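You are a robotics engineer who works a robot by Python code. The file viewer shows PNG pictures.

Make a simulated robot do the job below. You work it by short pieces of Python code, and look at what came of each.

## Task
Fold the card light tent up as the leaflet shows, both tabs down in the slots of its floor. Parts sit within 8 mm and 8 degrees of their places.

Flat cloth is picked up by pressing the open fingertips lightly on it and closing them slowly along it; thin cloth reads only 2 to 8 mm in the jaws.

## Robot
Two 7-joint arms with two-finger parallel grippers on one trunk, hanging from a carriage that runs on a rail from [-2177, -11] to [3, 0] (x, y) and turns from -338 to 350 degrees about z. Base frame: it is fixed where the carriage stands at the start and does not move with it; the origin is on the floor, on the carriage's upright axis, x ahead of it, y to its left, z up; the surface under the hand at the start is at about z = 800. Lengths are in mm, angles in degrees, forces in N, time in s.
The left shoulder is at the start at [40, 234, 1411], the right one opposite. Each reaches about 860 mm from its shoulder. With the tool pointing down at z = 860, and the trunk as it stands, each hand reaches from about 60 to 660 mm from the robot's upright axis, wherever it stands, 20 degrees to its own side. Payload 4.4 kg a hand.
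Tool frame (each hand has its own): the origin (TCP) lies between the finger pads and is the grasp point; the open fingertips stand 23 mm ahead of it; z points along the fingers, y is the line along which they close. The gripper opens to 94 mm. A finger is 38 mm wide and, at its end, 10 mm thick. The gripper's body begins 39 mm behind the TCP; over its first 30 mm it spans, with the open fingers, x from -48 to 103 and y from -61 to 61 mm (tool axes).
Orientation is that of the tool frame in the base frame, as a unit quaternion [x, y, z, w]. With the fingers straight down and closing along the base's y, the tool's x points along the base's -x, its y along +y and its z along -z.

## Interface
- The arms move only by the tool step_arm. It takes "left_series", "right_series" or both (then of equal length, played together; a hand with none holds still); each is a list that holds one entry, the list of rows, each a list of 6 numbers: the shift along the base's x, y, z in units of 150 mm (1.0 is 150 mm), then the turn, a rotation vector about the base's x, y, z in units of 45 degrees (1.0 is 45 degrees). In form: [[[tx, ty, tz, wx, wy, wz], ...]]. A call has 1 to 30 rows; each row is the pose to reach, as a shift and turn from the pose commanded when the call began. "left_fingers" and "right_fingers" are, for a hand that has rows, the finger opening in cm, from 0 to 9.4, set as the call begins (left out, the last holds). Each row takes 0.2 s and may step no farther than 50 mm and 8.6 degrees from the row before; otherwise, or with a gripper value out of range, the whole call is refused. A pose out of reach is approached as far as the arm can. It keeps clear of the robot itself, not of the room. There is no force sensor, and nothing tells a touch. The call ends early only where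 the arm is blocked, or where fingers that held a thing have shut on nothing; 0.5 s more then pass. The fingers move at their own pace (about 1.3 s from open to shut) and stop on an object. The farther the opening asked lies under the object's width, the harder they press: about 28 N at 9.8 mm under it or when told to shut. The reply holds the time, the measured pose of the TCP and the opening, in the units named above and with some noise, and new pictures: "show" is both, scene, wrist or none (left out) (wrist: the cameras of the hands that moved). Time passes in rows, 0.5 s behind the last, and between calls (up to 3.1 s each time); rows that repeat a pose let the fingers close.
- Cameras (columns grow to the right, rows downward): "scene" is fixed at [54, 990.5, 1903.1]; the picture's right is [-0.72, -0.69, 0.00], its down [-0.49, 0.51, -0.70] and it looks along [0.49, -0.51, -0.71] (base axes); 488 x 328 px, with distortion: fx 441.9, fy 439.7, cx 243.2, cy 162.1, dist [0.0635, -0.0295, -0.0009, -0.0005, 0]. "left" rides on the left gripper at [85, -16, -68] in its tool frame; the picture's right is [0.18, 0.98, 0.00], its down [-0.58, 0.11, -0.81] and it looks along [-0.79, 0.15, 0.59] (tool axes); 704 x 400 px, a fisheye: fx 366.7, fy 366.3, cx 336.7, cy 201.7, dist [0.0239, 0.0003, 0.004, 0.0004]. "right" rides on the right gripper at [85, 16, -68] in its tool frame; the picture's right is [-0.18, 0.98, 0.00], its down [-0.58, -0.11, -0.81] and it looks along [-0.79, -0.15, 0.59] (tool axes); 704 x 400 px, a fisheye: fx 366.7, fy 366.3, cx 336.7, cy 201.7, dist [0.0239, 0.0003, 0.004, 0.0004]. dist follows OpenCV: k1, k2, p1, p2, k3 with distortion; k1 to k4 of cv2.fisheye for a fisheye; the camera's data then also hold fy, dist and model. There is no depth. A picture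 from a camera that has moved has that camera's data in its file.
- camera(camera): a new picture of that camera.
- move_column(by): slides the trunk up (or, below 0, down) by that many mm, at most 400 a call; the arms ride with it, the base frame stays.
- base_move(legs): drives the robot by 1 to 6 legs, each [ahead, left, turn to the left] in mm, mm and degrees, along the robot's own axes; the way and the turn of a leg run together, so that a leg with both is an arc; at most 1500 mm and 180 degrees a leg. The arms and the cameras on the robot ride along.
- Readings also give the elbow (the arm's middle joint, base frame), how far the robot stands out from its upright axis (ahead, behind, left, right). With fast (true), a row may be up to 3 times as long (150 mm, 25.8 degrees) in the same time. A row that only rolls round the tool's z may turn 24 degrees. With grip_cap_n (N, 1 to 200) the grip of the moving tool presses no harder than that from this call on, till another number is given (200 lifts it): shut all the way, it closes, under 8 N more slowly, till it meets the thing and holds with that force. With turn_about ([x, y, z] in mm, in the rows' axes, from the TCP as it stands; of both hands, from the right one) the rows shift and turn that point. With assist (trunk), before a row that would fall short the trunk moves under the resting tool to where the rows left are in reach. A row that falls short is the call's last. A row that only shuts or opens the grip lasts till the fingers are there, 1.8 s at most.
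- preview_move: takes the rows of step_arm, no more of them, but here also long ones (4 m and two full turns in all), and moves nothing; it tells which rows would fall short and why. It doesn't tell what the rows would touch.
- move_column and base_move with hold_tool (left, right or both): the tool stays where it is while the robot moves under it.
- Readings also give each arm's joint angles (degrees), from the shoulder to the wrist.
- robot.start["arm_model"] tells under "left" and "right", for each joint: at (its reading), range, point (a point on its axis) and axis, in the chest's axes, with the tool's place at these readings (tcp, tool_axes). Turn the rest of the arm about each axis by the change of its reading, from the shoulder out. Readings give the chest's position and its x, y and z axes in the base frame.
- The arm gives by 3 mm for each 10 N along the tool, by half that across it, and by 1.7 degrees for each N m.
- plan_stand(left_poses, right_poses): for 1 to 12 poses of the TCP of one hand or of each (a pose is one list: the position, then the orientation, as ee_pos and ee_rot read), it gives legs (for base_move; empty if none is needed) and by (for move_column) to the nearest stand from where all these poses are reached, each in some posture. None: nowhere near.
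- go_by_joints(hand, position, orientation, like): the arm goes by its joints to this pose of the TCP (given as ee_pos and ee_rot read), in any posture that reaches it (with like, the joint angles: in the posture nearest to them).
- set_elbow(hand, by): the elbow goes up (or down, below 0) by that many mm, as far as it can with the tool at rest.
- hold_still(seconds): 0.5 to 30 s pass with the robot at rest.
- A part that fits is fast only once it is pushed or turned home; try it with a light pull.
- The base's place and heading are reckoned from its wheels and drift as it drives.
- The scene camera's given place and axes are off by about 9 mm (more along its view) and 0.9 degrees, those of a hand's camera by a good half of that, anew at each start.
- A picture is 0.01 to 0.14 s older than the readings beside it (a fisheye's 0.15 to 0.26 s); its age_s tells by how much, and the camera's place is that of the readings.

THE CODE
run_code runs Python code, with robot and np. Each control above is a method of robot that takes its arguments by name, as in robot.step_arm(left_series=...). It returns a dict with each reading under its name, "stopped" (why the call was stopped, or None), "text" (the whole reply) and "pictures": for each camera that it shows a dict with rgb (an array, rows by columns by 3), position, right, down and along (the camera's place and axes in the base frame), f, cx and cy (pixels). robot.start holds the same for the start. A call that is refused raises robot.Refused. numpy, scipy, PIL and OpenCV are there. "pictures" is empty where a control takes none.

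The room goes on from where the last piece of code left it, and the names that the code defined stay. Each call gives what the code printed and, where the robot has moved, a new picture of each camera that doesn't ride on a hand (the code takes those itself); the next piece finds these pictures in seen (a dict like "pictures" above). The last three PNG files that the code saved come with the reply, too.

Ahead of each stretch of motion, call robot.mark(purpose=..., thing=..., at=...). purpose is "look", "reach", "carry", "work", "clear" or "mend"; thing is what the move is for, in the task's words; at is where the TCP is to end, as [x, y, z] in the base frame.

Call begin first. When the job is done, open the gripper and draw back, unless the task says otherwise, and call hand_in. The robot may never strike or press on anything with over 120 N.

Request:
begin()

```text
The code runs in /workdir/runs/start0.
clock: 0.0
left_ee_pos: [451.2, 378.6, 1115.6]
left_ee_rot: [0.001, 1.0, 0.0, 0.0]
left_finger_gap: 94.2
left_joint angles: [19.9, 42.5, -12.1, 109.8, 49.8, -115.0, 24.4]
left_elbow: [163.9, 482.0, 1155.3]
right_ee_pos: [536.7, -136.9, 1094.3]
right_ee_rot: [0.0, 1.0, 0.0, 0.0]
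right_finger_gap: 93.7
right_joint angles: [38.6, 15.5, -35.7, 93.0, 36.1, -115.1, 39.4]
right_elbow: [287.1, -318.3, 1140.4]
trunk travel left (down, up): [-548.0, 222.0]
robot x, y, heading: [-1.6, -3.0, -0.1]
stands out: [591.0, 94.0, 564.0, 394.0]
chest position: [-0.4, -0.0, 1410.3]
chest axes: [[1.0, 0.0, 0.0], [0.0, 1.0, 0.0], [0.0, 0.0, 1.0]]
at 0 s; pictures: scene
```

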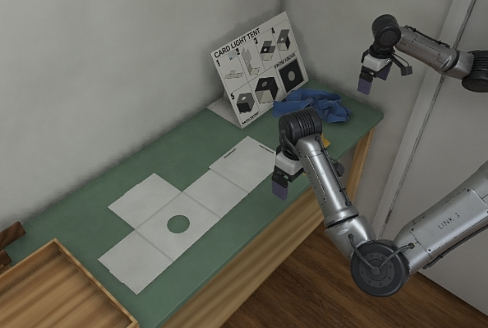

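```python
from PIL import Image
import cv2, json
def save(p,name,s=1):
    im=Image.fromarray(p['rgb'])
    if s!=1: im=im.resize((int(im.width*s),int(im.height*s)),Image.LANCZOS)
    im.save(name)
print(robot.start.keys())
print(robot.start['text'])
P={}
for c in ['scene','left','right']:
    r=robot.camera(camera=c)
    p=r['pictures'][c]; P[c]=p
    print({k:v for k,v in p.items() if k!='rgb'})
    save(p,c+'.png',3 if c=='scene' else 2)
print(robot.start['arm_model'])
```

```text
dict_keys(['stopped', 'text', 'clock', 'left_ee_pos', 'left_ee_rot', 'left_finger_gap', 'left_joint angles', 'left_elbow', 'right_ee_pos', 'right_ee_rot', 'right_finger_gap', 'right_joint angles', 'right_elbow', 'trunk travel left (down, up)', 'robot x, y, heading', 'stands out', 'chest position', 'chest axes', 'pictures', 'arm_model'])
clock: 0.0
left_ee_pos: [451.2, 378.6, 1115.6]
left_ee_rot: [0.001, 1.0, 0.0, 0.0]
left_finger_gap: 94.2
left_joint angles: [19.9, 42.5, -12.1, 109.8, 49.8, -115.0, 24.4]
left_elbow: [163.9, 482.0, 1155.3]
right_ee_pos: [536.7, -136.9, 1094.3]
right_ee_rot: [0.0, 1.0, 0.0, 0.0]
right_finger_gap: 93.7
right_joint angles: [38.6, 15.5, -35.7, 93.0, 36.1, -115.1, 39.4]
right_elbow: [287.1, -318.3, 1140.4]
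trunk travel left (down, up): [-548.0, 222.0]
robot x, y, heading: [-1.6, -3.0, -0.1]
stands out: [591.0, 94.0, 564.0, 394.0]
chest position: [-0.4, -0.0, 1410.3]
chest axes: [[1.0, 0.0, 0.0], [0.0, 1.0, 0.0], [0.0, 0.0, 1.0]]
{'position': array([  54. ,  990.5, 1903.1]), 'right': array([-0.7202, -0.6938,  0.    ]), 'down': array([-0.493 ,  0.5118, -0.7035]), 'along': array([ 0.4881, -0.5067, -0.7107]), 'f': 441.9, 'cx': 243.2, 'cy': 162.1, 'fy': 439.7, 'dist': array([ 0.0635, -0.0295, -0.0009, -0.0005,  0.    ]), 'model': 'radial', 'age_s': 0.112}
{'position': array([ 366.5,  362.6, 1182.4]), 'right': array([-0.1838,  0.983 , -0.0014]), 'down': array([0.5814, 0.1099, 0.8062]), 'along': array([ 0.7926,  0.1473, -0.5917]), 'f': 366.7, 'cx': 336.7, 'cy': 201.7, 'fy': 366.3, 'dist': array([0.0239, 0.0003, 0.004 , 0.0004]), 'model': 'fisheye', 'age_s': 0.182}
{'position': array([ 449.6, -121.2, 1163.2]), 'right': array([1.843e-01, 9.829e-01, 2.000e-04]), 'down': array([ 0.5801, -0.1089,  0.8073]), 'along': array([ 0.7934, -0.1486, -0.5903]), 'f': 366.7, 'cx': 336.7, 'cy': 201.7, 'fy': 366.3, 'dist': array([0.0239, 0.0003, 0.004 , 0.0004]), 'model': 'fisheye', 'age_s': 0.198}
{'left': {'at': [19.92, 42.46, -12.07, 109.76, 49.79, -115.05, 24.35], 'range': [[-66.0, 170.0], [-23.0, 147.0], [-147.0, 147.0], [2.0, 144.0], [-164.0, 164.0], [-115.0, 115.0], [-172.0, 172.0]], 'point': [[40.0, 161.4, 0.0], [40.0, 234.4, 0.0], [68.2, 310.2, -77.9], [164.4, 482.3, -253.5], [268.0, 461.7, -227.7], [450.7, 379.0, -134.0], [450.7, 379.0, -189.0]], 'axis': [[0.0, -1.0, 0.0], [0.9402, 0.0, 0.3407], [-0.2514, -0.675, 0.6936], [0.0283, -0.7215, -0.6919], [-0.8255, 0.3734, -0.4232], [-0.4122, -0.9111, 0.0002], [0.0002, 0.0001, 1.0]], 'slides': [False, False, False, False, False, False, False],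 'tcp': [450.7, 379.0, -296.0], 'tool_axes': [[-1.0, -0.0001, 0.0002], [-0.0001, 1.0, -0.0001], [-0.0002, -0.0001, -1.0]]}, 'right': {'at': [38.63, 15.52, -35.65, 92.96, 36.07, -115.08, 39.37], 'range': [[-66.0, 170.0], [-23.0, 147.0], [-147.0, 147.0], [2.0, 144.0], [-164.0, 164.0], [-115.0, 115.0], [-172.0, 172.0]], 'point': [[40.0, -161.4, 0.0], [40.0, -234.3, 0.0], [107.6, -264.4, -84.5], [288.2, -317.0, -269.8], [381.1, -264.6, -248.5], [536.0, -137.4, -154.7], [536.0, -137.4, -209.7]], 'axis': [[0.0, -1.0, 0.0], [-0.7812, 0.0, -0.6243], [0.6015, -0.2676, -0.7527], [0.3195, -0.783, 0.5337], [0.7001, 0.5747, 0.4239], [0.6343, -0.7731, 0.0006], [0.0003, -0.0005, -1.0]], 'slides': [False, False, False, False, False, False, False], 'tcp': [536.1, -137.5, -316.7], 'tool_axes': [[-1.0, 0.0001, -0.0003], [0.0001, 1.0, -0.0005], [0.0003, -0.0005, -1.0]]}}
at 0 s; pictures: scene.png, left.png, right.png
```

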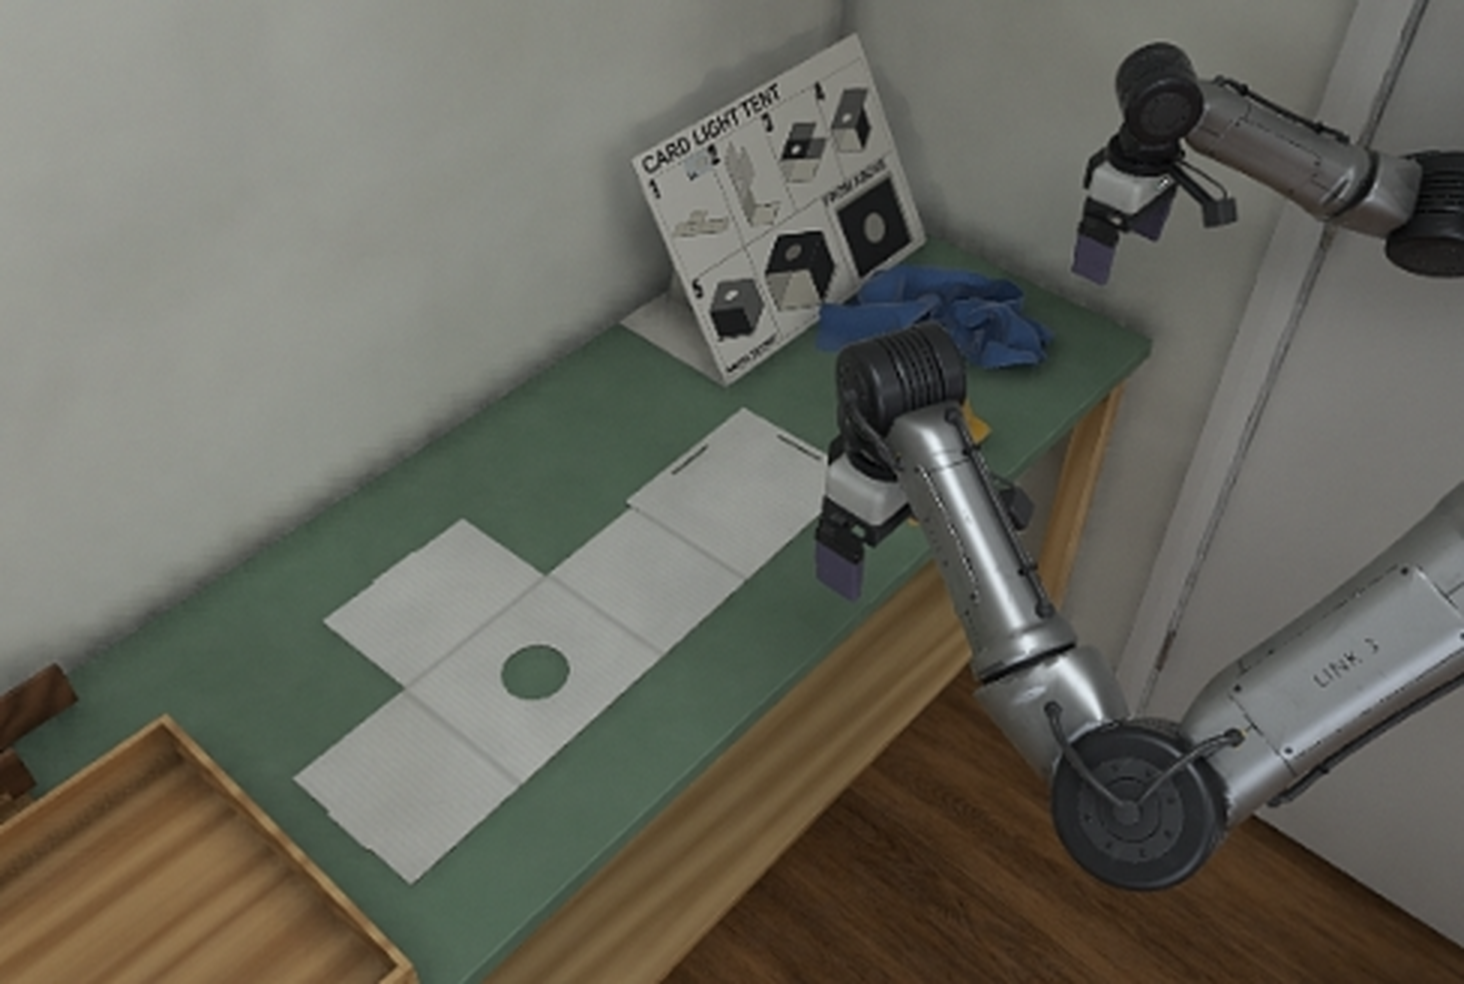

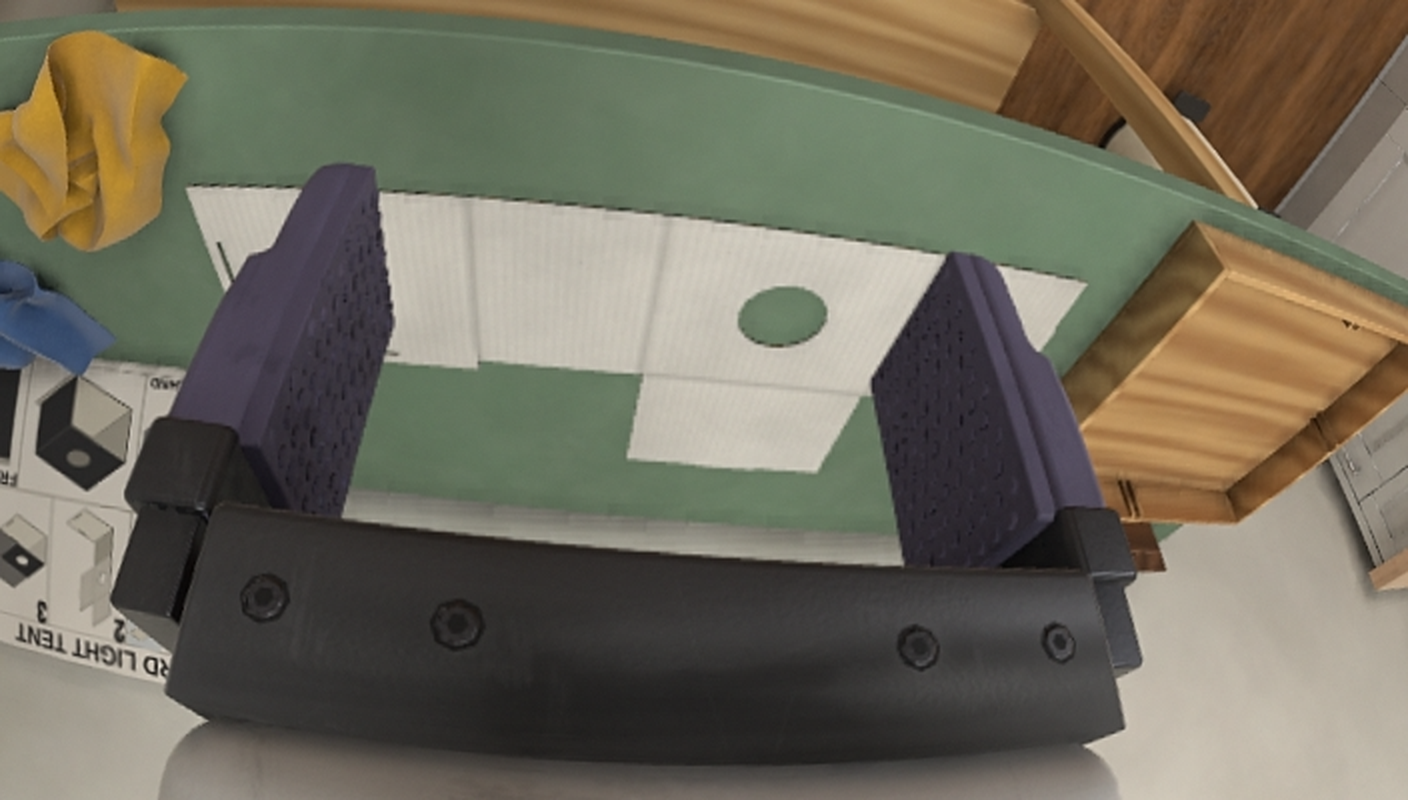

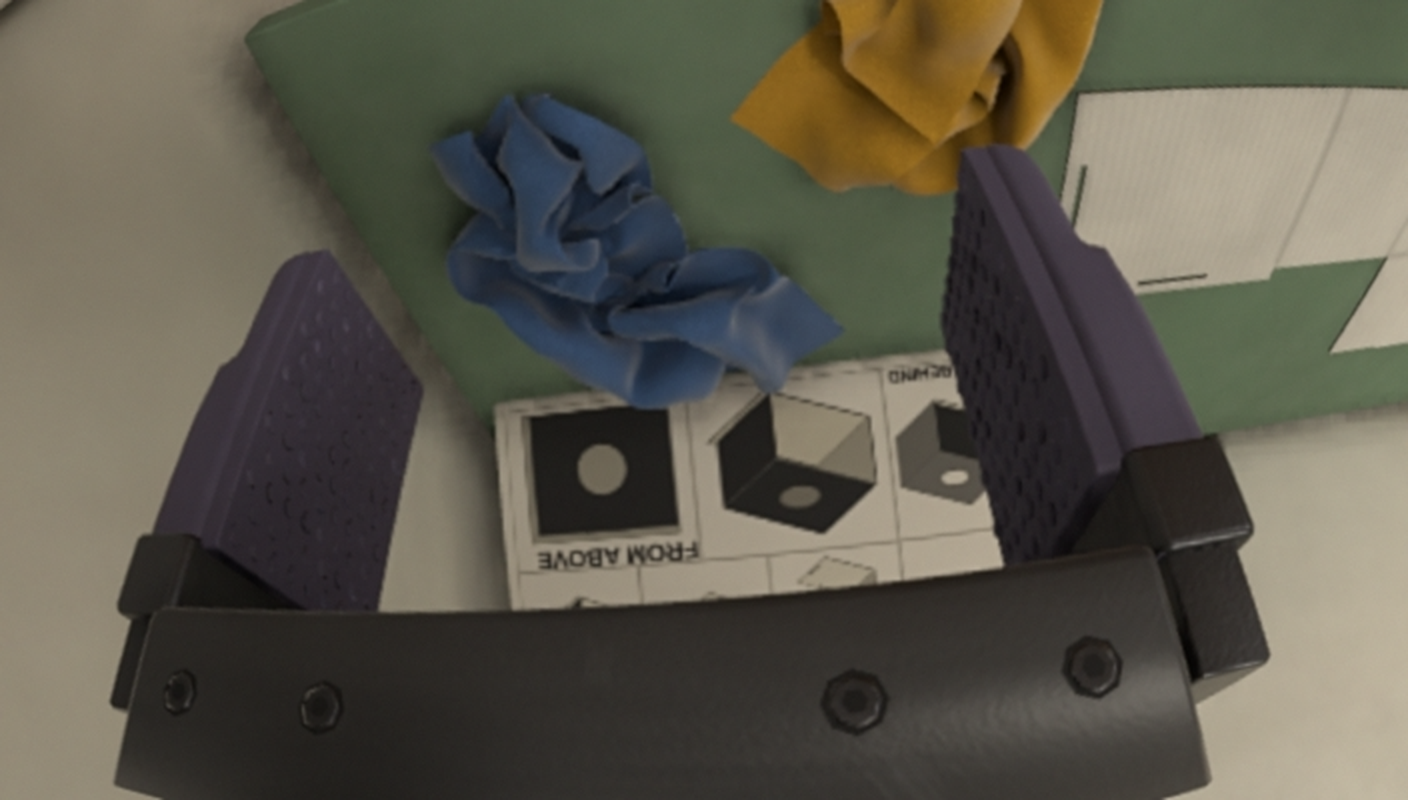

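```python
from scipy.spatial.transform import Rotation as Rot
def Kd(p):
    return np.array([[p['f'],0,p['cx']],[0,p['fy'],p['cy']],[0,0,1.]]),np.array(p['dist'],float)
def Rc(p): return np.array([p['right'],p['down'],p['along']],float)
def proj(p,X):
    X=np.atleast_2d(np.array(X,float)); Y=(X-p['position'])@Rc(p).T
    K,d=Kd(p)
    if p['model']=='fisheye':
        r=np.hypot(Y[:,0],Y[:,1]); th=np.arctan2(r,Y[:,2])
        td=th*(1+d[0]*th**2+d[1]*th**4+d[2]*th**6+d[3]*th**8)
        s=td/np.maximum(r,1e-9)
        return np.c_[K[0,0]*Y[:,0]*s+K[0,2],K[1,1]*Y[:,1]*s+K[1,2]]
    x=Y[:,0]/Y[:,2];y=Y[:,1]/Y[:,2];r2=x*x+y*y
    k=1+d[0]*r2+d[1]*r2**2+d[4]*r2**3
    xd=x*k+2*d[2]*x*y+d[3]*(r2+2*x*x); yd=y*k+d[2]*(r2+2*y*y)+2*d[3]*x*y
    return np.c_[K[0,0]*xd+K[0,2],K[1,1]*yd+K[1,2]]
def ray(p,uv):
    K,d=Kd(p); u,v=uv
    if p['model']=='fisheye':
        x=(u-K[0,2])/K[0,0];y=(v-K[1,2])/K[1,1];td=np.hypot(x,y);th=td
        for _ in range(30): th=td/(1+d[0]*th**2+d[1]*th**4+d[2]*th**6+d[3]*th**8)
        c=np.array([x/td*np.sin(th),y/td*np.sin(th),np.cos(th)])
    else:
        q=cv2.undistortPoints(np.array([[[u,v]]],float),K,d)[0,0]; c=np.array([q[0],q[1],1.])
    r=c@Rc(p); return r/np.linalg.norm(r)
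def hit(p,uv,z=800):
    r=ray(p,uv); return p['position']+r*(z-p['position'][2])/r[2]
def tri(obs):
    A=np.zeros((3,3));b=np.zeros(3)
    for p,uv in obs:
        r=ray(p,uv);M=np.eye(3)-np.outer(r,r);A+=M;b+=M@p['position']
    X=np.linalg.solve(A,b)
    return X,[float(np.linalg.norm(np.cross(X-p['position'],ray(p,uv)))) for p,uv in obs]
def shot(c,n=1):
    acc=0
    for i in range(n):
        r=robot.camera(camera=c);p=r['pictures'][c];acc=acc+p['rgb'].astype(float)
    p=dict(p);p['rgb']=(acc/n).round().astype(np.uint8);p['flt']=acc/n;p['r']={k:v for k,v in r.items() if k!='pictures'}
    return p
def warp(p,O,U,V,w,h,interp=cv2.INTER_CUBIC):
    ii,jj=np.meshgrid(np.arange(w),np.arange(h))
    X=np.array(O,float)+ii.reshape(-1,1)*np.array(U,float)+jj.reshape(-1,1)*np.array(V,float)
    uv=proj(p,X).astype(np.float32).reshape(h,w,2)
    return cv2.remap(p['rgb'],uv[...,0],uv[...,1],interp)
def crop(p,box,s,name,rot=0):
    im=Image.fromarray(p['rgb']).crop(box);im=im.resize((im.width*s,im.height*s),Image.BICUBIC)
    if rot: im=im.rotate(rot,expand=True)
    im.save(name)
np.set_printoptions(precision=2,suppress=True,linewidth=150)
S0=shot('scene',8);L0=shot('left',6);R0=shot('right',6)
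print(S0['r']['clock'],R0['r']['clock'])
src=np.array([[632,157],[856,34],[927,241],[727,385]],np.float32)/3-1/3
H=cv2.getPerspectiveTransform(src,np.array([[0,0],[1400,0],[1400,1000],[0,1000]],np.float32))
im=cv2.warpPerspective(S0['rgb'],H,(1400,1000),flags=cv2.INTER_LANCZOS4)
Image.fromarray(np.clip(im*1.5,0,255).astype(np.uint8)).save('a.png')
crop(L0,(0,170,130,350),6,'b.png',180)
crop(R0,(235,165,515,315),5,'c.png',180)
```

```text
Traceback (most recent call last):
  File "code2", line 52, in <module>
    print(S0['r']['clock'],R0['r']['clock'])
          ~~~~~~~^^^^^^^^^
KeyError: 'clock'
at 0 s; pictures: none, as the robot has not moved
```

```python
print(S0['r'])
src=np.array([[632,157],[856,34],[927,241],[727,385]],np.float32)/3-1/3
H=cv2.getPerspectiveTransform(src.astype(np.float32),np.array([[0,0],[1400,0],[1400,1000],[0,1000]],np.float32))
im=cv2.warpPerspective(S0['rgb'],H,(1400,1000),flags=cv2.INTER_LANCZOS4)
Image.fromarray(np.clip(im*1.5,0,255).astype(np.uint8)).save('a.png')
crop(L0,(0,170,130,350),6,'b.png',180)
crop(R0,(235,165,515,315),5,'c.png',180)
```

```text
{'stopped': None, 'text': 'taken', 'taken': ''}
at 0 s; pictures: a.png, b.png, c.png
```

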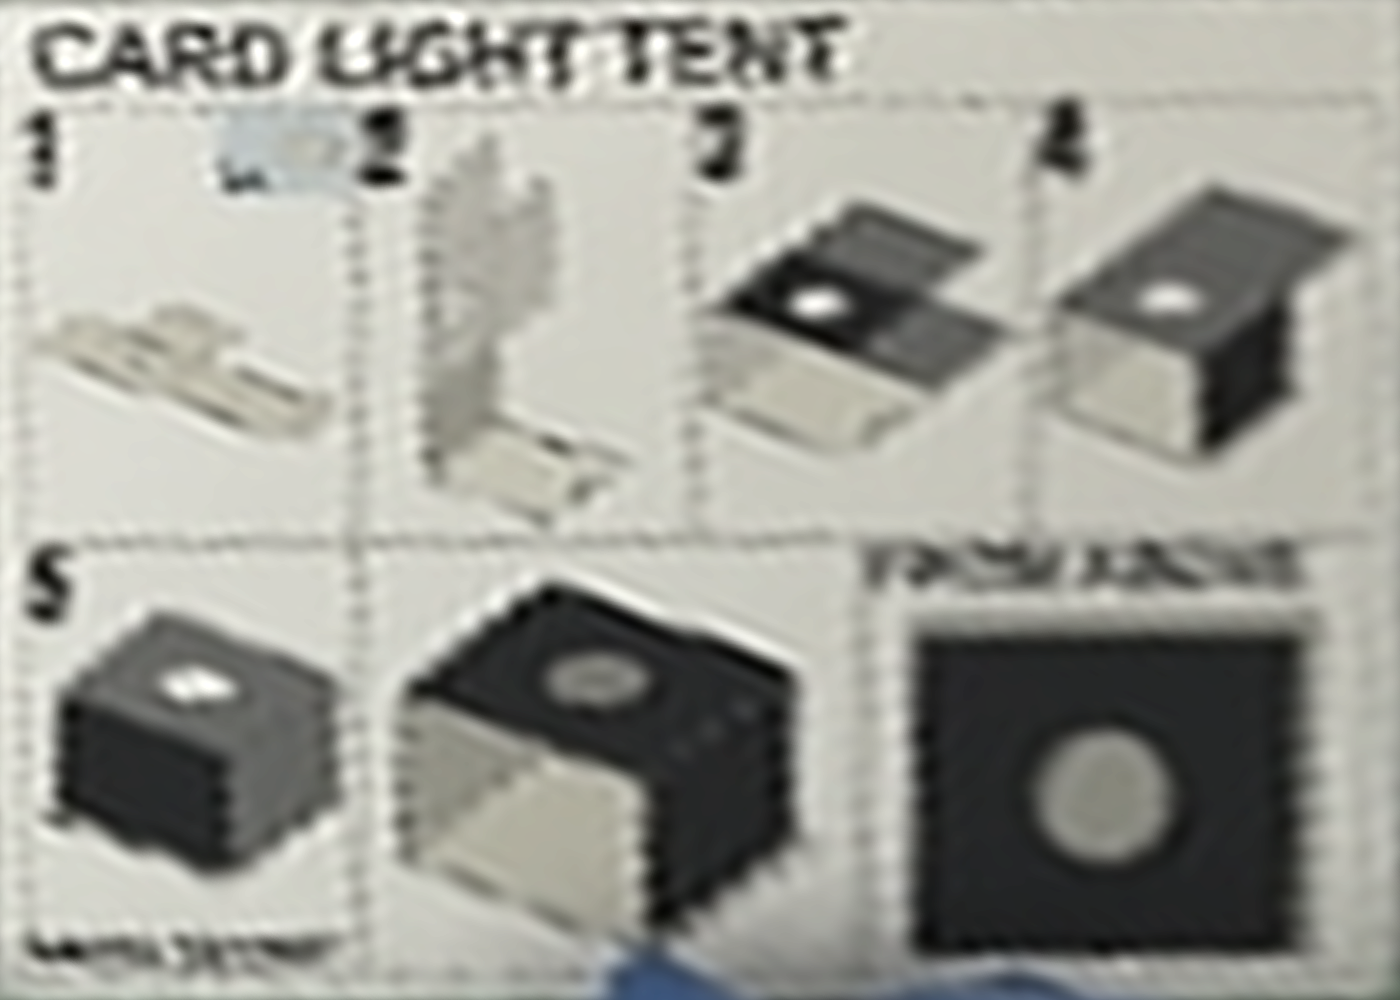

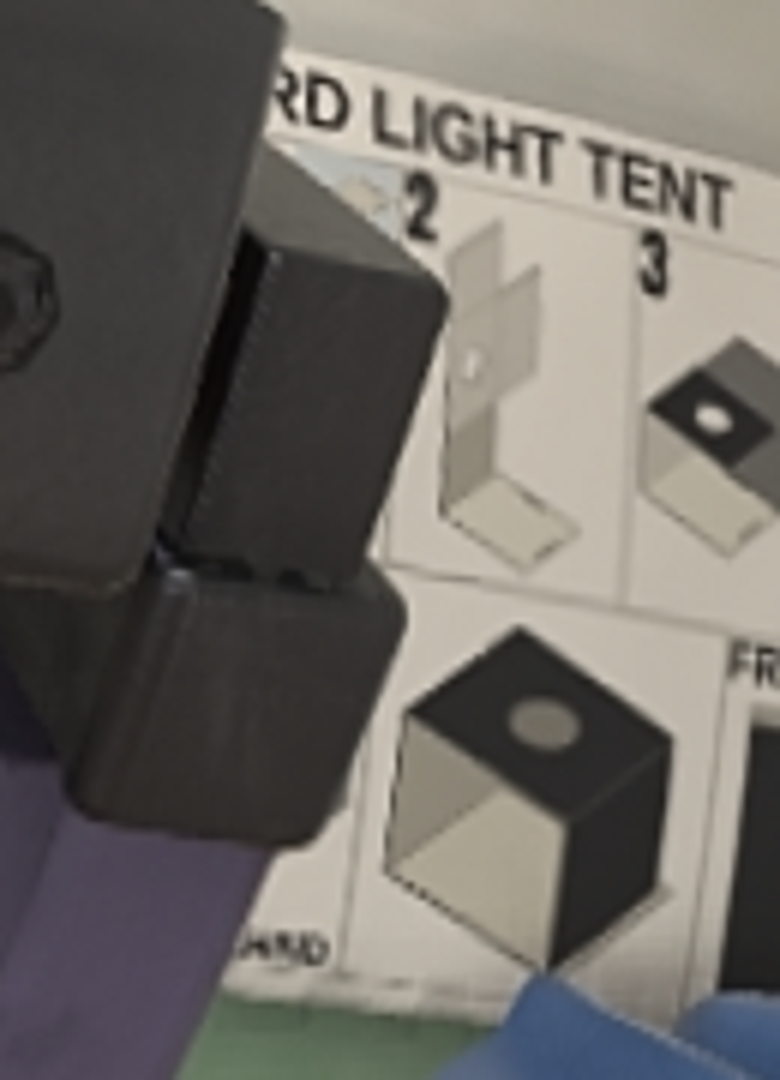

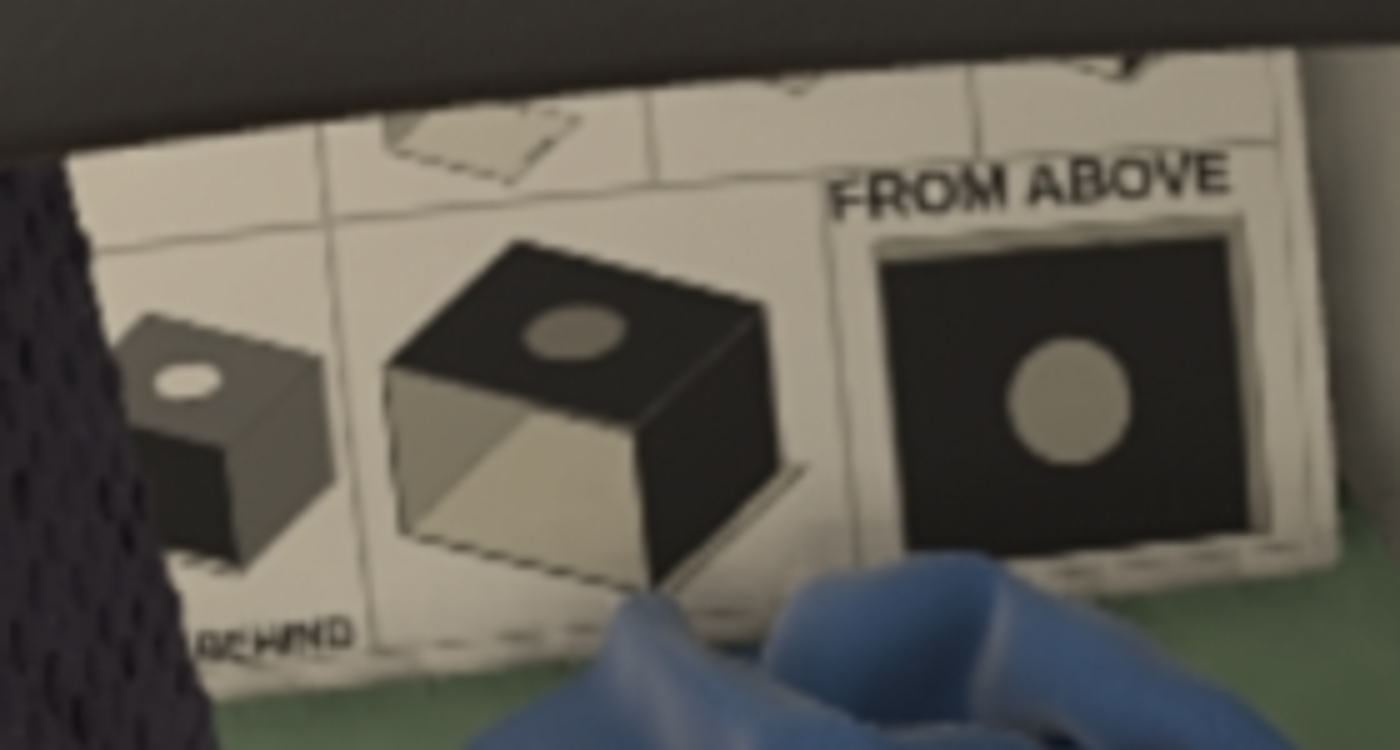

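```python
def top(p,z=802,x0=900,y0=800,w=1200,h=650,s=1.2,grid=50,name='a.png'):
    im=warp(p,[x0,y0,z],[0,-1/s,0],[-1/s,0,0],int(w*s),int(h*s)).copy()
    ov=im.copy()
    for y in range(int(np.floor(y0/grid)*grid),int(y0-w),-grid):
        u=int(round((y0-y)*s));cv2.line(ov,(u,0),(u,im.shape[0]),(255,0,0),1);cv2.putText(im,str(y),(u+2,12),0,0.4,(255,255,0),1);cv2.putText(ov,str(y),(u+2,12),0,0.4,(255,255,0),1)
    for x in range(int(np.floor(x0/grid)*grid),int(x0-h),-grid):
        v=int(round((x0-x)*s));cv2.line(ov,(0,v),(im.shape[1],v),(255,0,0),1);cv2.putText(im,str(x),(2,v-2),0,0.4,(255,255,0),1);cv2.putText(ov,str(x),(2,v-2),0,0.4,(255,255,0),1)
    Image.fromarray(cv2.addWeighted(im,.75,ov,.25,0)).save(name)
top(S0,name='a.png');top(L0,name='b.png');top(R0,name='c.png')
```

```text
at 0 s; pictures: a.png, b.png, c.png
```

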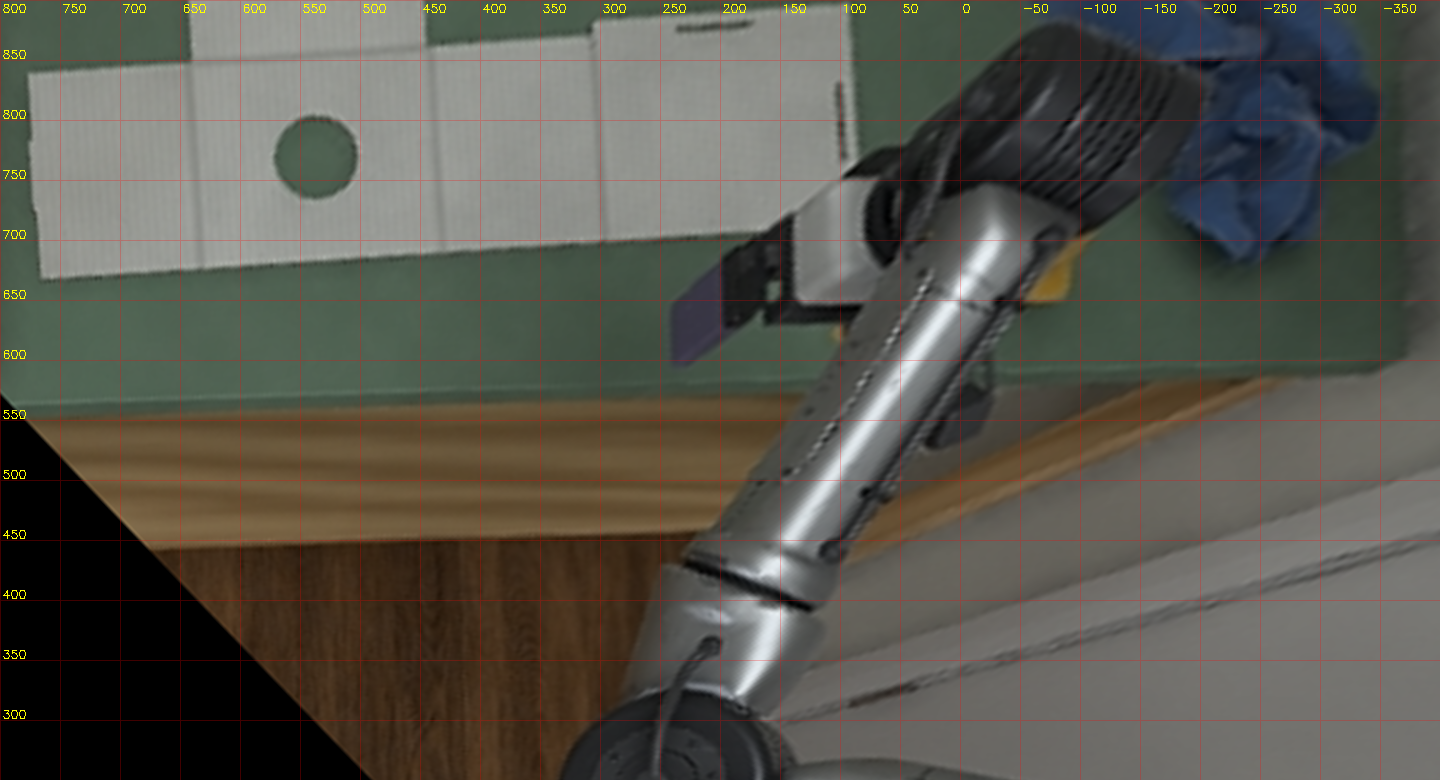

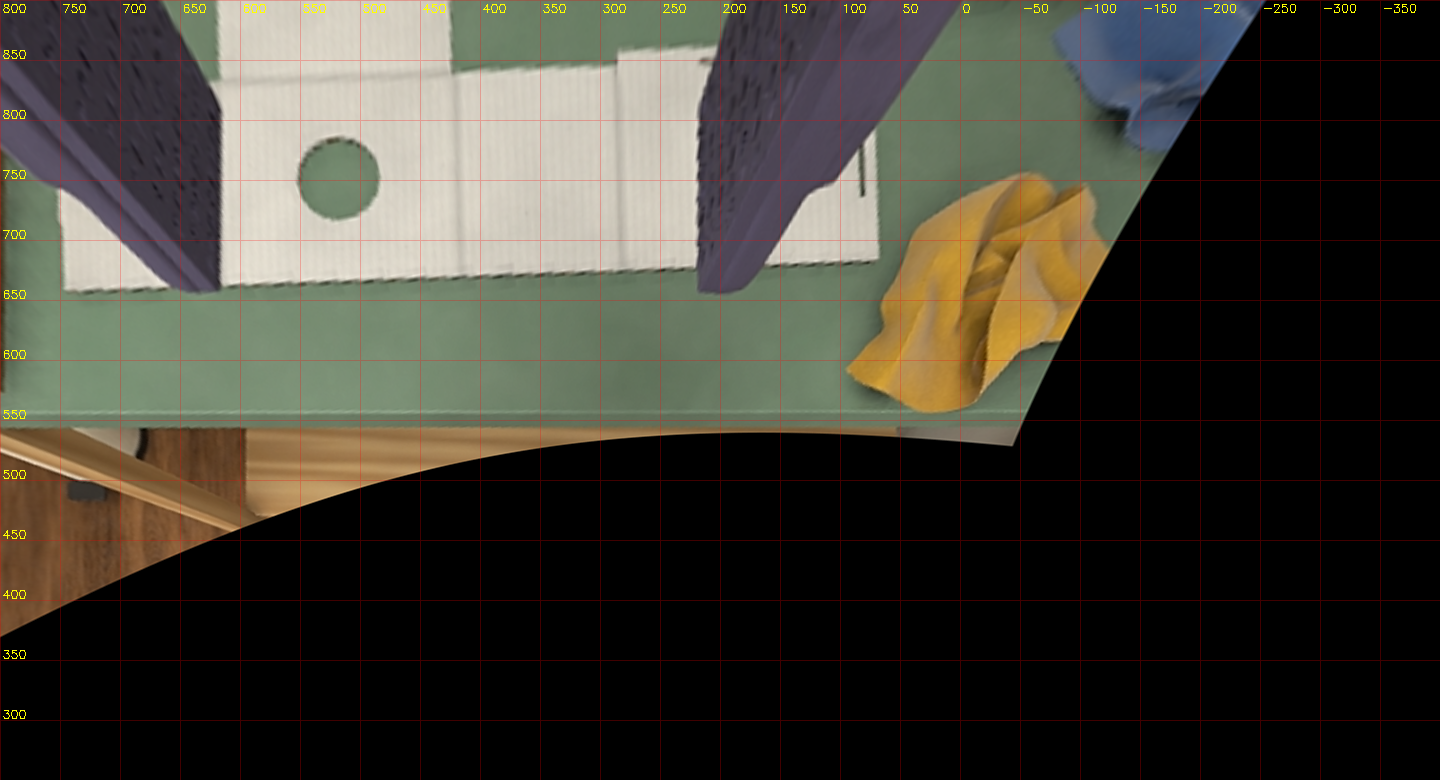

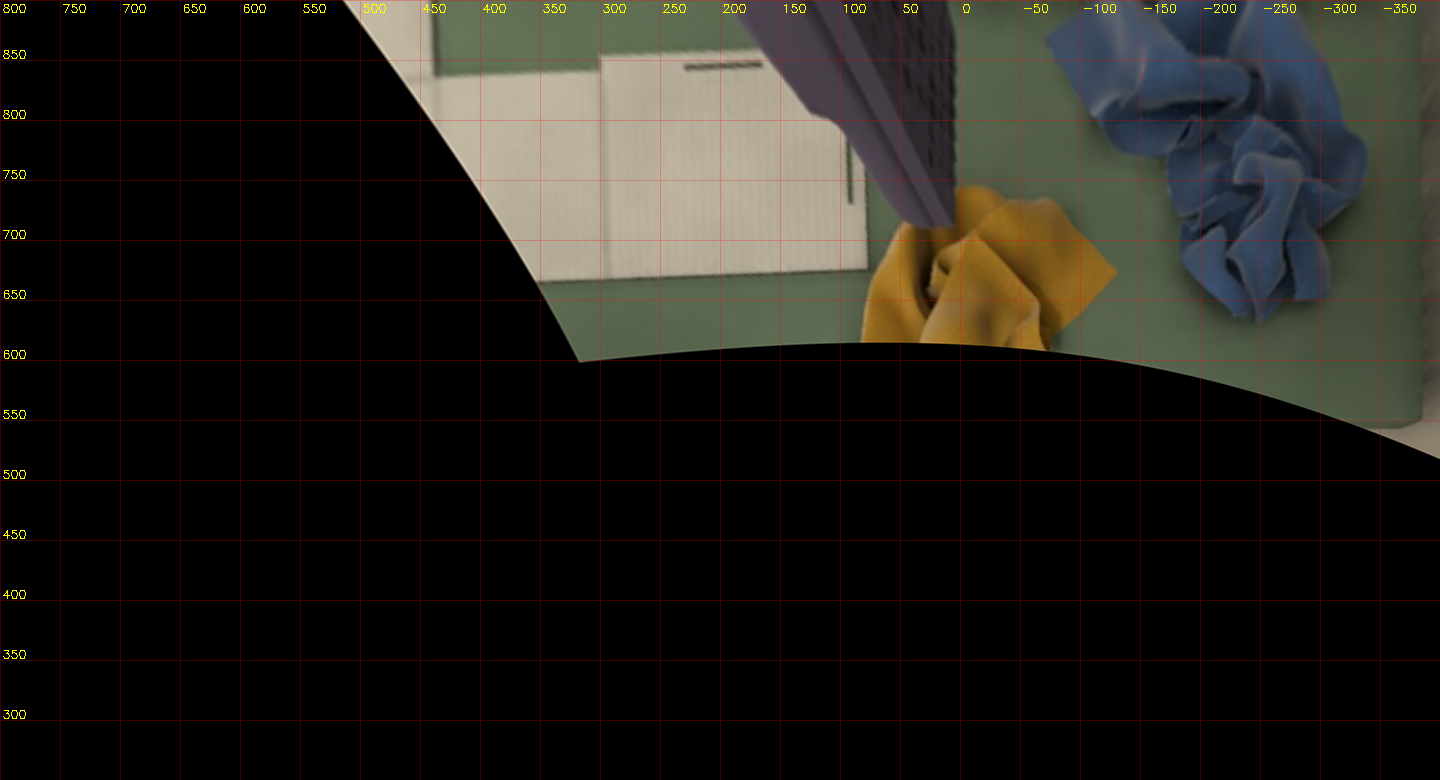

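```python
top(S0,x0=1120,y0=950,w=1000,h=620,s=1.5,name='a.png');top(L0,x0=1120,y0=950,w=1000,h=620,s=1.5,name='b.png')
crop(R0,(510,30,704,190),7,'c.png',180)
```

```text
at 0 s; pictures: a.png, b.png, c.png
```

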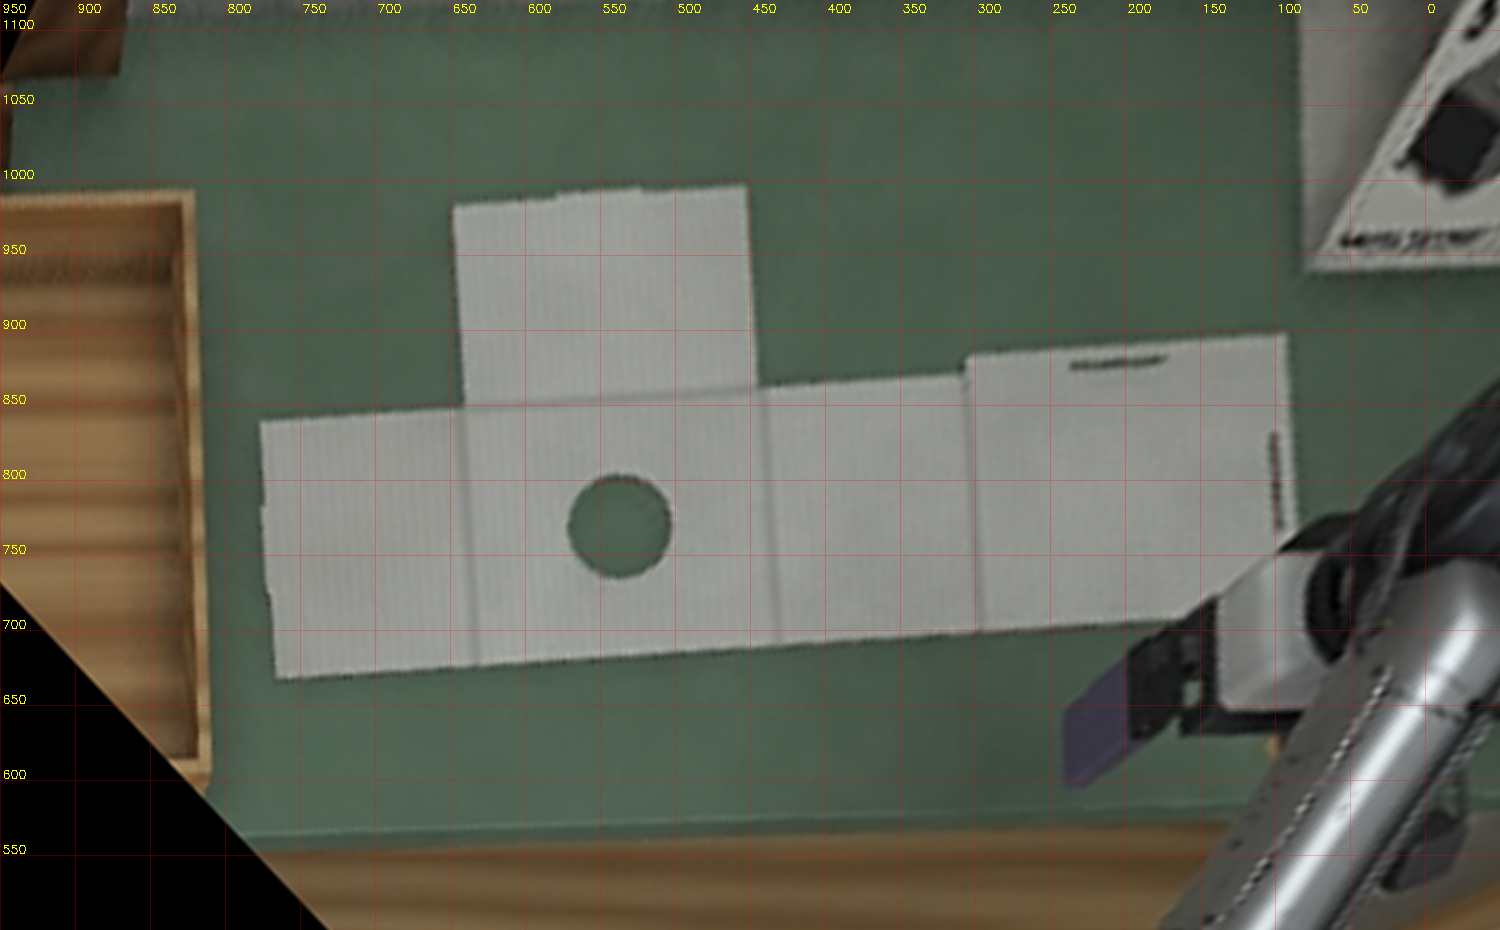

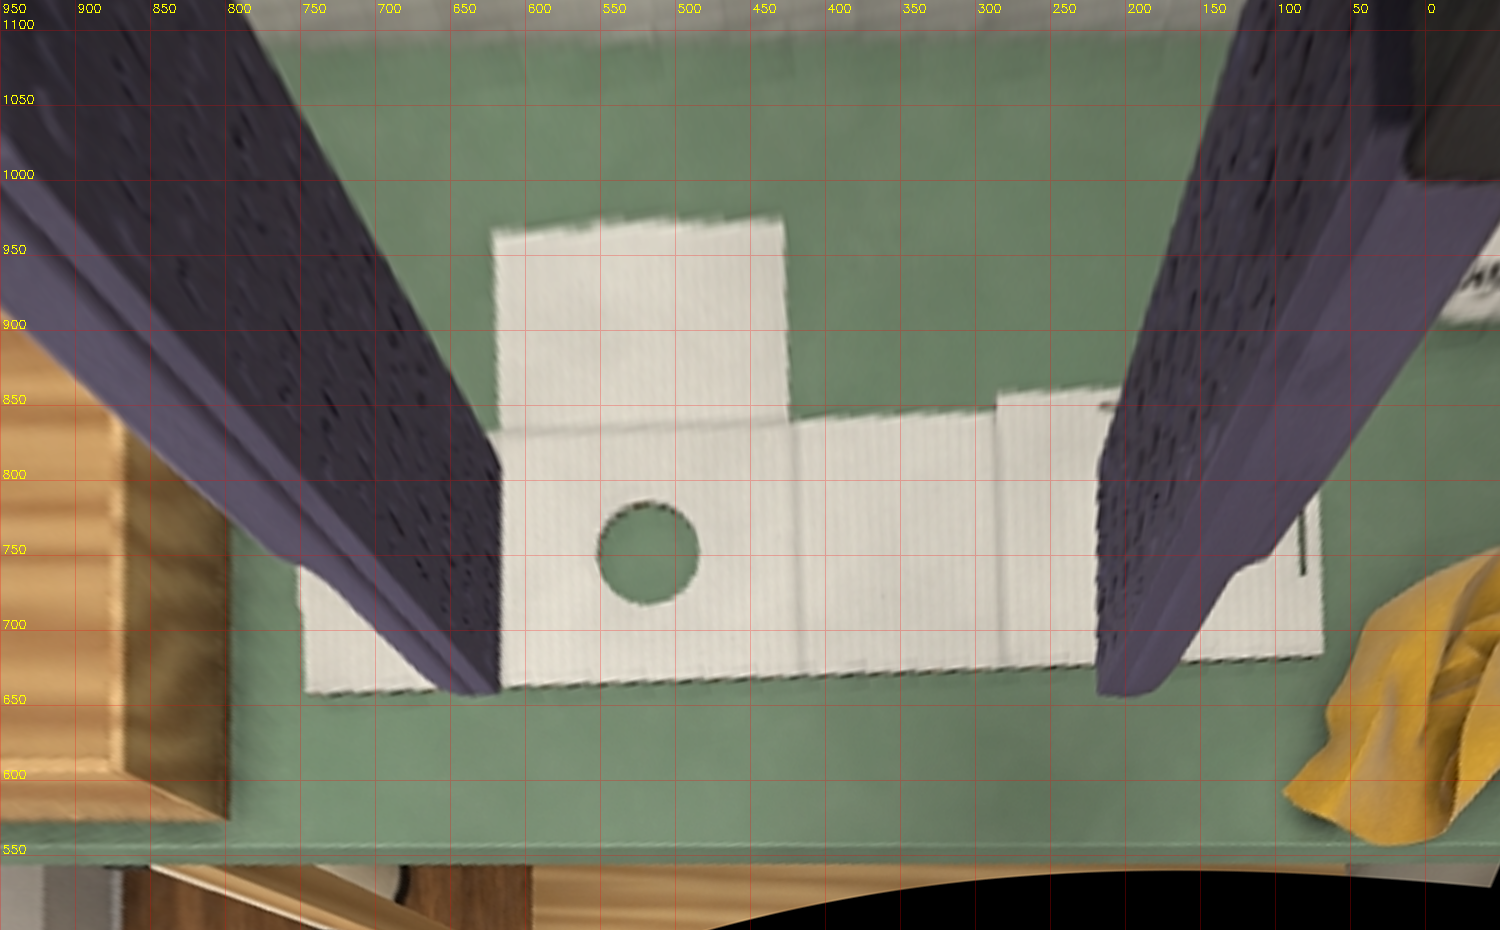

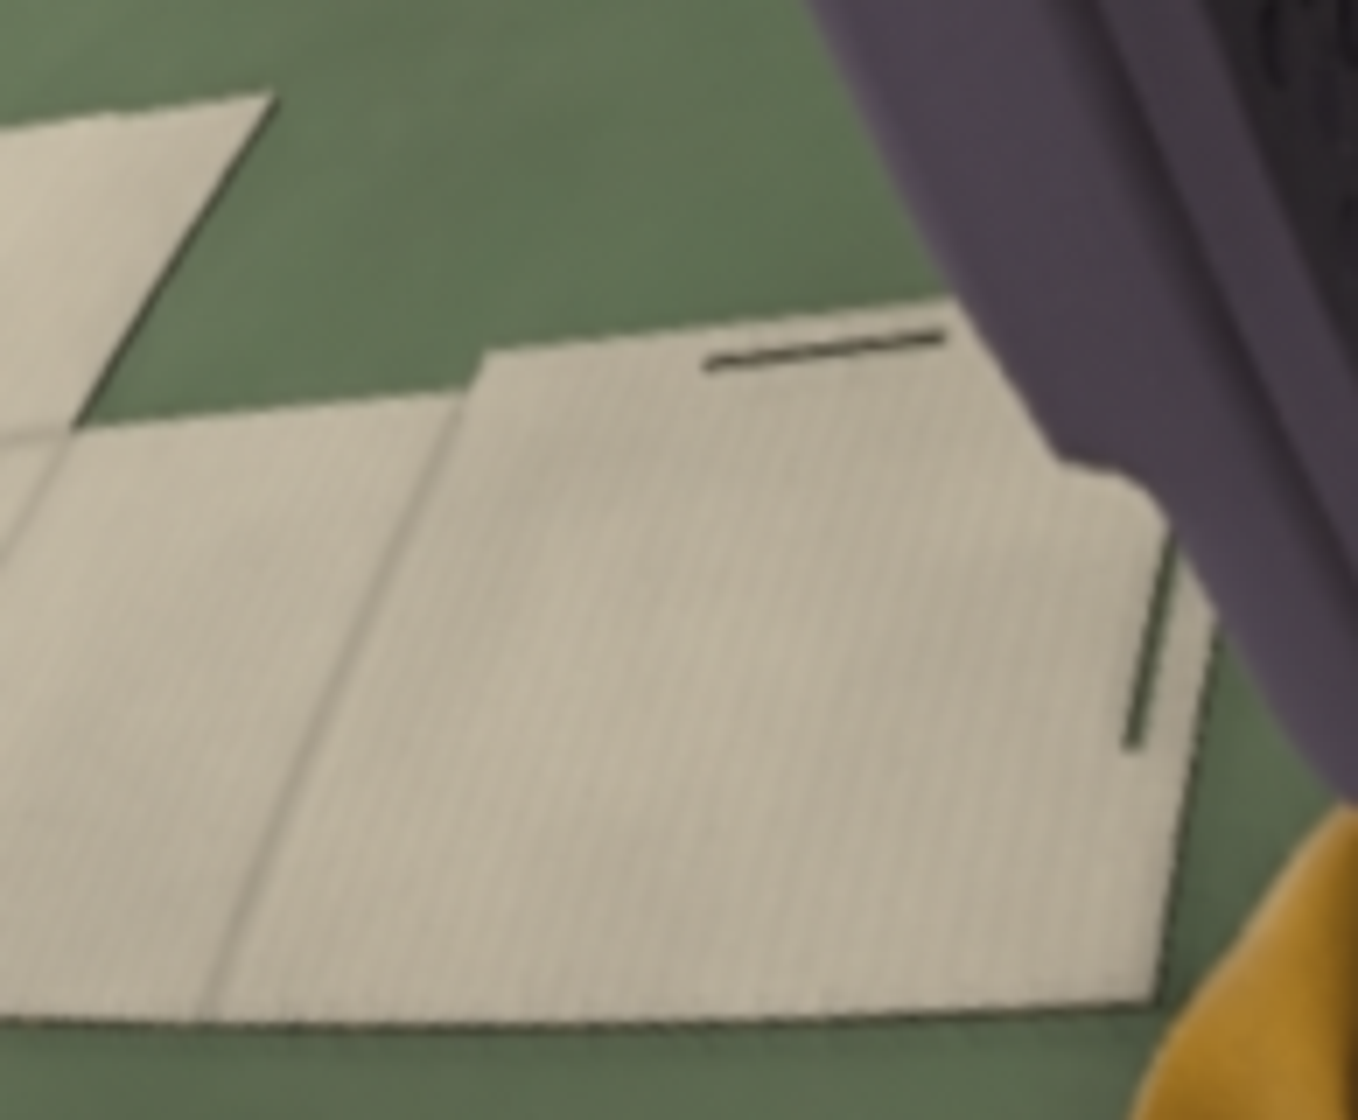

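```python
from scipy.optimize import least_squares
AM=robot.start['arm_model']
def rv(a,deg): 
    a=np.array(a,float);return cv2.Rodrigues(a/np.linalg.norm(a)*np.radians(deg))[0]
def fk(h,q):
    m=AM[h];R=np.eye(3);t=np.zeros(3);pts=[]
    for i in range(7):
        p=np.array(m['point'][i]);pts.append(R@p+t)
        Ri=rv(m['axis'][i],q[i]-m['at'][i]);t=R@(p-Ri@p)+t;R=R@Ri
    return R@np.array(m['tcp'])+t,R@np.array(m['tool_axes']).T,pts
def ik(h,pos,R,head,cz,q0,wreg=0.02):
    C=rv([0,0,1],head);pl=C.T@(np.array(pos)-[0,0,cz]);Rl=C.T@R
    rg=np.array(AM[h]['range']);q0=np.clip(q0,rg[:,0]+1,rg[:,1]-1)
    mid=rg.mean(1);hw=(rg[:,1]-rg[:,0])/2
    def f(q):
        p,Rq,_=fk(h,q)
        return np.r_[p-pl,cv2.Rodrigues(Rq@Rl.T)[0].ravel()*200,(q-q0)*wreg,1.5*((q-mid)/hw)**5]
    s=least_squares(f,q0,bounds=(rg[:,0],rg[:,1]),max_nfev=60)
    return s.x,np.linalg.norm(s.fun[:6])
def Rzx(z,x):
    z=np.array(z,float);z/=np.linalg.norm(z);x=np.array(x,float);x-=z*(x@z);x/=np.linalg.norm(x)
    return np.c_[x,np.cross(z,x),z]
RH=Rzx([1,0,0],[0,-1,0])
def ori(yaw,pitch,roll=0): return rv([0,0,1],yaw)@rv([0,1,0],pitch)@rv([1,0,0],roll)@RH
Ls=[([715,450,840],ori(15,45)),([560,485,840],ori(15,45)),([460,535,802],ori(0,0)),([518,535,802],ori(0,0)),([518,472,954],ori(0,0,45)),([518,320,1017],ori(0,0,90)),([518,263,994],ori(0,0,135)),([518,240,937],ori(0,0,180))]
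Rs=[([725,150,840],ori(25,45)),([565,185,840],ori(25,45)),([460,130,802],ori(25,0)),([518,150,802],ori(25,0)),([580,40,970],ori(60,50)),([580,95,890],ori(60,50)),([740,150,970],ori(70,45,90)),([690,140,900],ori(90,40,90))]
for head in [0,10,20,30]:
  for cz in [1150,1250]:
    print('head',head,'cz',cz)
    for h,S in (('left',Ls),('right',Rs)):
        q=np.array(AM[h]['at']);out=[]
        for p,R in S:
            q,e=ik(h,p,R,head,cz,q);out.append('%.0f/%.0f'%(e,q[3]))
        print(' ',h,out)
```

```text
head 0 cz 1150
  left ['0/65', '0/99', '0/93', '0/85', '0/113', '0/130', '0/130', '0/125']
  right ['0/22', '0/75', '0/92', '0/81', '0/94', '0/85', '14/10', '7/11']
head 0 cz 1250
  left ['0/49', '0/87', '0/74', '0/65', '0/101', '0/121', '0/120', '0/112']
  right ['29/10', '0/61', '0/72', '0/59', '0/89', '0/76', '28/10', '29/10']
head 10 cz 1150
  left ['0/50', '0/91', '0/88', '0/79', '0/107', '0/123', '0/123', '0/118']
  right ['0/50', '0/85', '0/98', '0/88', '0/104', '0/95', '0/41', '0/45']
head 10 cz 1250
  left ['0/23', '0/79', '0/68', '0/57', '0/95', '0/114', '0/113', '0/106']
  right ['0/25', '0/73', '0/79', '0/68', '0/99', '0/86', '0/27', '0/21']
head 20 cz 1150
  left ['0/19', '0/81', '0/81', '0/70', '0/99', '0/115', '0/115', '0/111']
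  right ['0/66', '0/94', '0/104', '0/96', '0/113', '0/104', '0/60', '0/63']
head 20 cz 1250
  left ['31/10', '82/2', '51/2', '25/2', '0/87', '0/107', '0/106', '0/98']
  right ['0/51', '0/83', '0/85', '0/76', '0/108', '0/95', '0/53', '0/50']
head 30 cz 1150
  left ['36/10', '81/2', '81/2', '51/2', '137/2', '207/2', '216/2', '0/103']
  right ['0/78', '0/103', '0/110', '0/102', '0/121', '0/113', '0/74', '0/76']
head 30 cz 1250
  left ['68/10', '48/2', '0/48', '0/20', '0/78', '0/98', '0/98', '0/90']
  right ['0/65', '0/92', '0/91', '0/84', '0/116', '0/104', '0/68', '0/65']
at 0 s; pictures: none, as the robot has not moved
```

```python
ST={k:v for k,v in robot.start.items() if k not in('pictures','arm_model')}
def upd(r):
    global ST
    ST={k:v for k,v in r.items() if k!='pictures'}
    return r
def rep():
    for h in('left','right'):
        print(h,ST[h+'_ee_pos'],ST[h+'_ee_rot'],'gap',ST[h+'_finger_gap'],'q',ST[h+'_joint angles'],'elb',ST[h+'_elbow'])
    print('stopped',ST['stopped'],'chest',ST['chest position'],ST['robot x, y, heading'],'t',ST['clock'])
V={}
def snap(tag,cams=('left','right','scene'),n=4):
    for c in cams:
        p=shot(c,n);p['st']=dict(ST);p['cam']=c;V[tag+c[0].upper()]=p
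for k,p,c in(('0S',S0,'scene'),('0L',L0,'left'),('0R',R0,'right')): p['st']=dict(ST);p['cam']=c;V[k]=p
robot.mark(purpose='reach',thing='card light tent',at=[715,450,840])
upd(robot.base_move(legs=[[0,0,10]]));rep()
snap('1')
for i in range(3):
    p=shot('left');print(p['position'],p['along'].round(4).tolist())
save(V['1L'],'a.png',2);save(V['1R'],'b.png',2)
```

```text
left [376.6, 453.0, 1115.6] [-0.089, 0.996, 0.0, 0.001] gap 94.2 q [19.9, 42.5, -12.1, 109.8, 49.8, -115.0, 24.3] elb [77.4, 504.0, 1159.9]
right [552.6, -40.2, 1093.8] [-0.089, 0.996, 0.0, 0.0] gap 93.7 q [38.6, 15.5, -35.7, 93.0, 36.1, -115.1, 39.4] elb [340.9, -260.0, 1141.6]
stopped None chest [-0.4, 0.3, 1410.3] [2.2, -1.2, 10.1] t 1.4
[ 296.   422.6 1184.5] [0.7529, 0.2866, -0.5925]
[ 296.   422.6 1184.5] [0.7529, 0.2866, -0.5925]
[ 296.   422.6 1184.5] [0.7529, 0.2866, -0.5925]
at 1 s; pictures: scene, a.png, b.png
```

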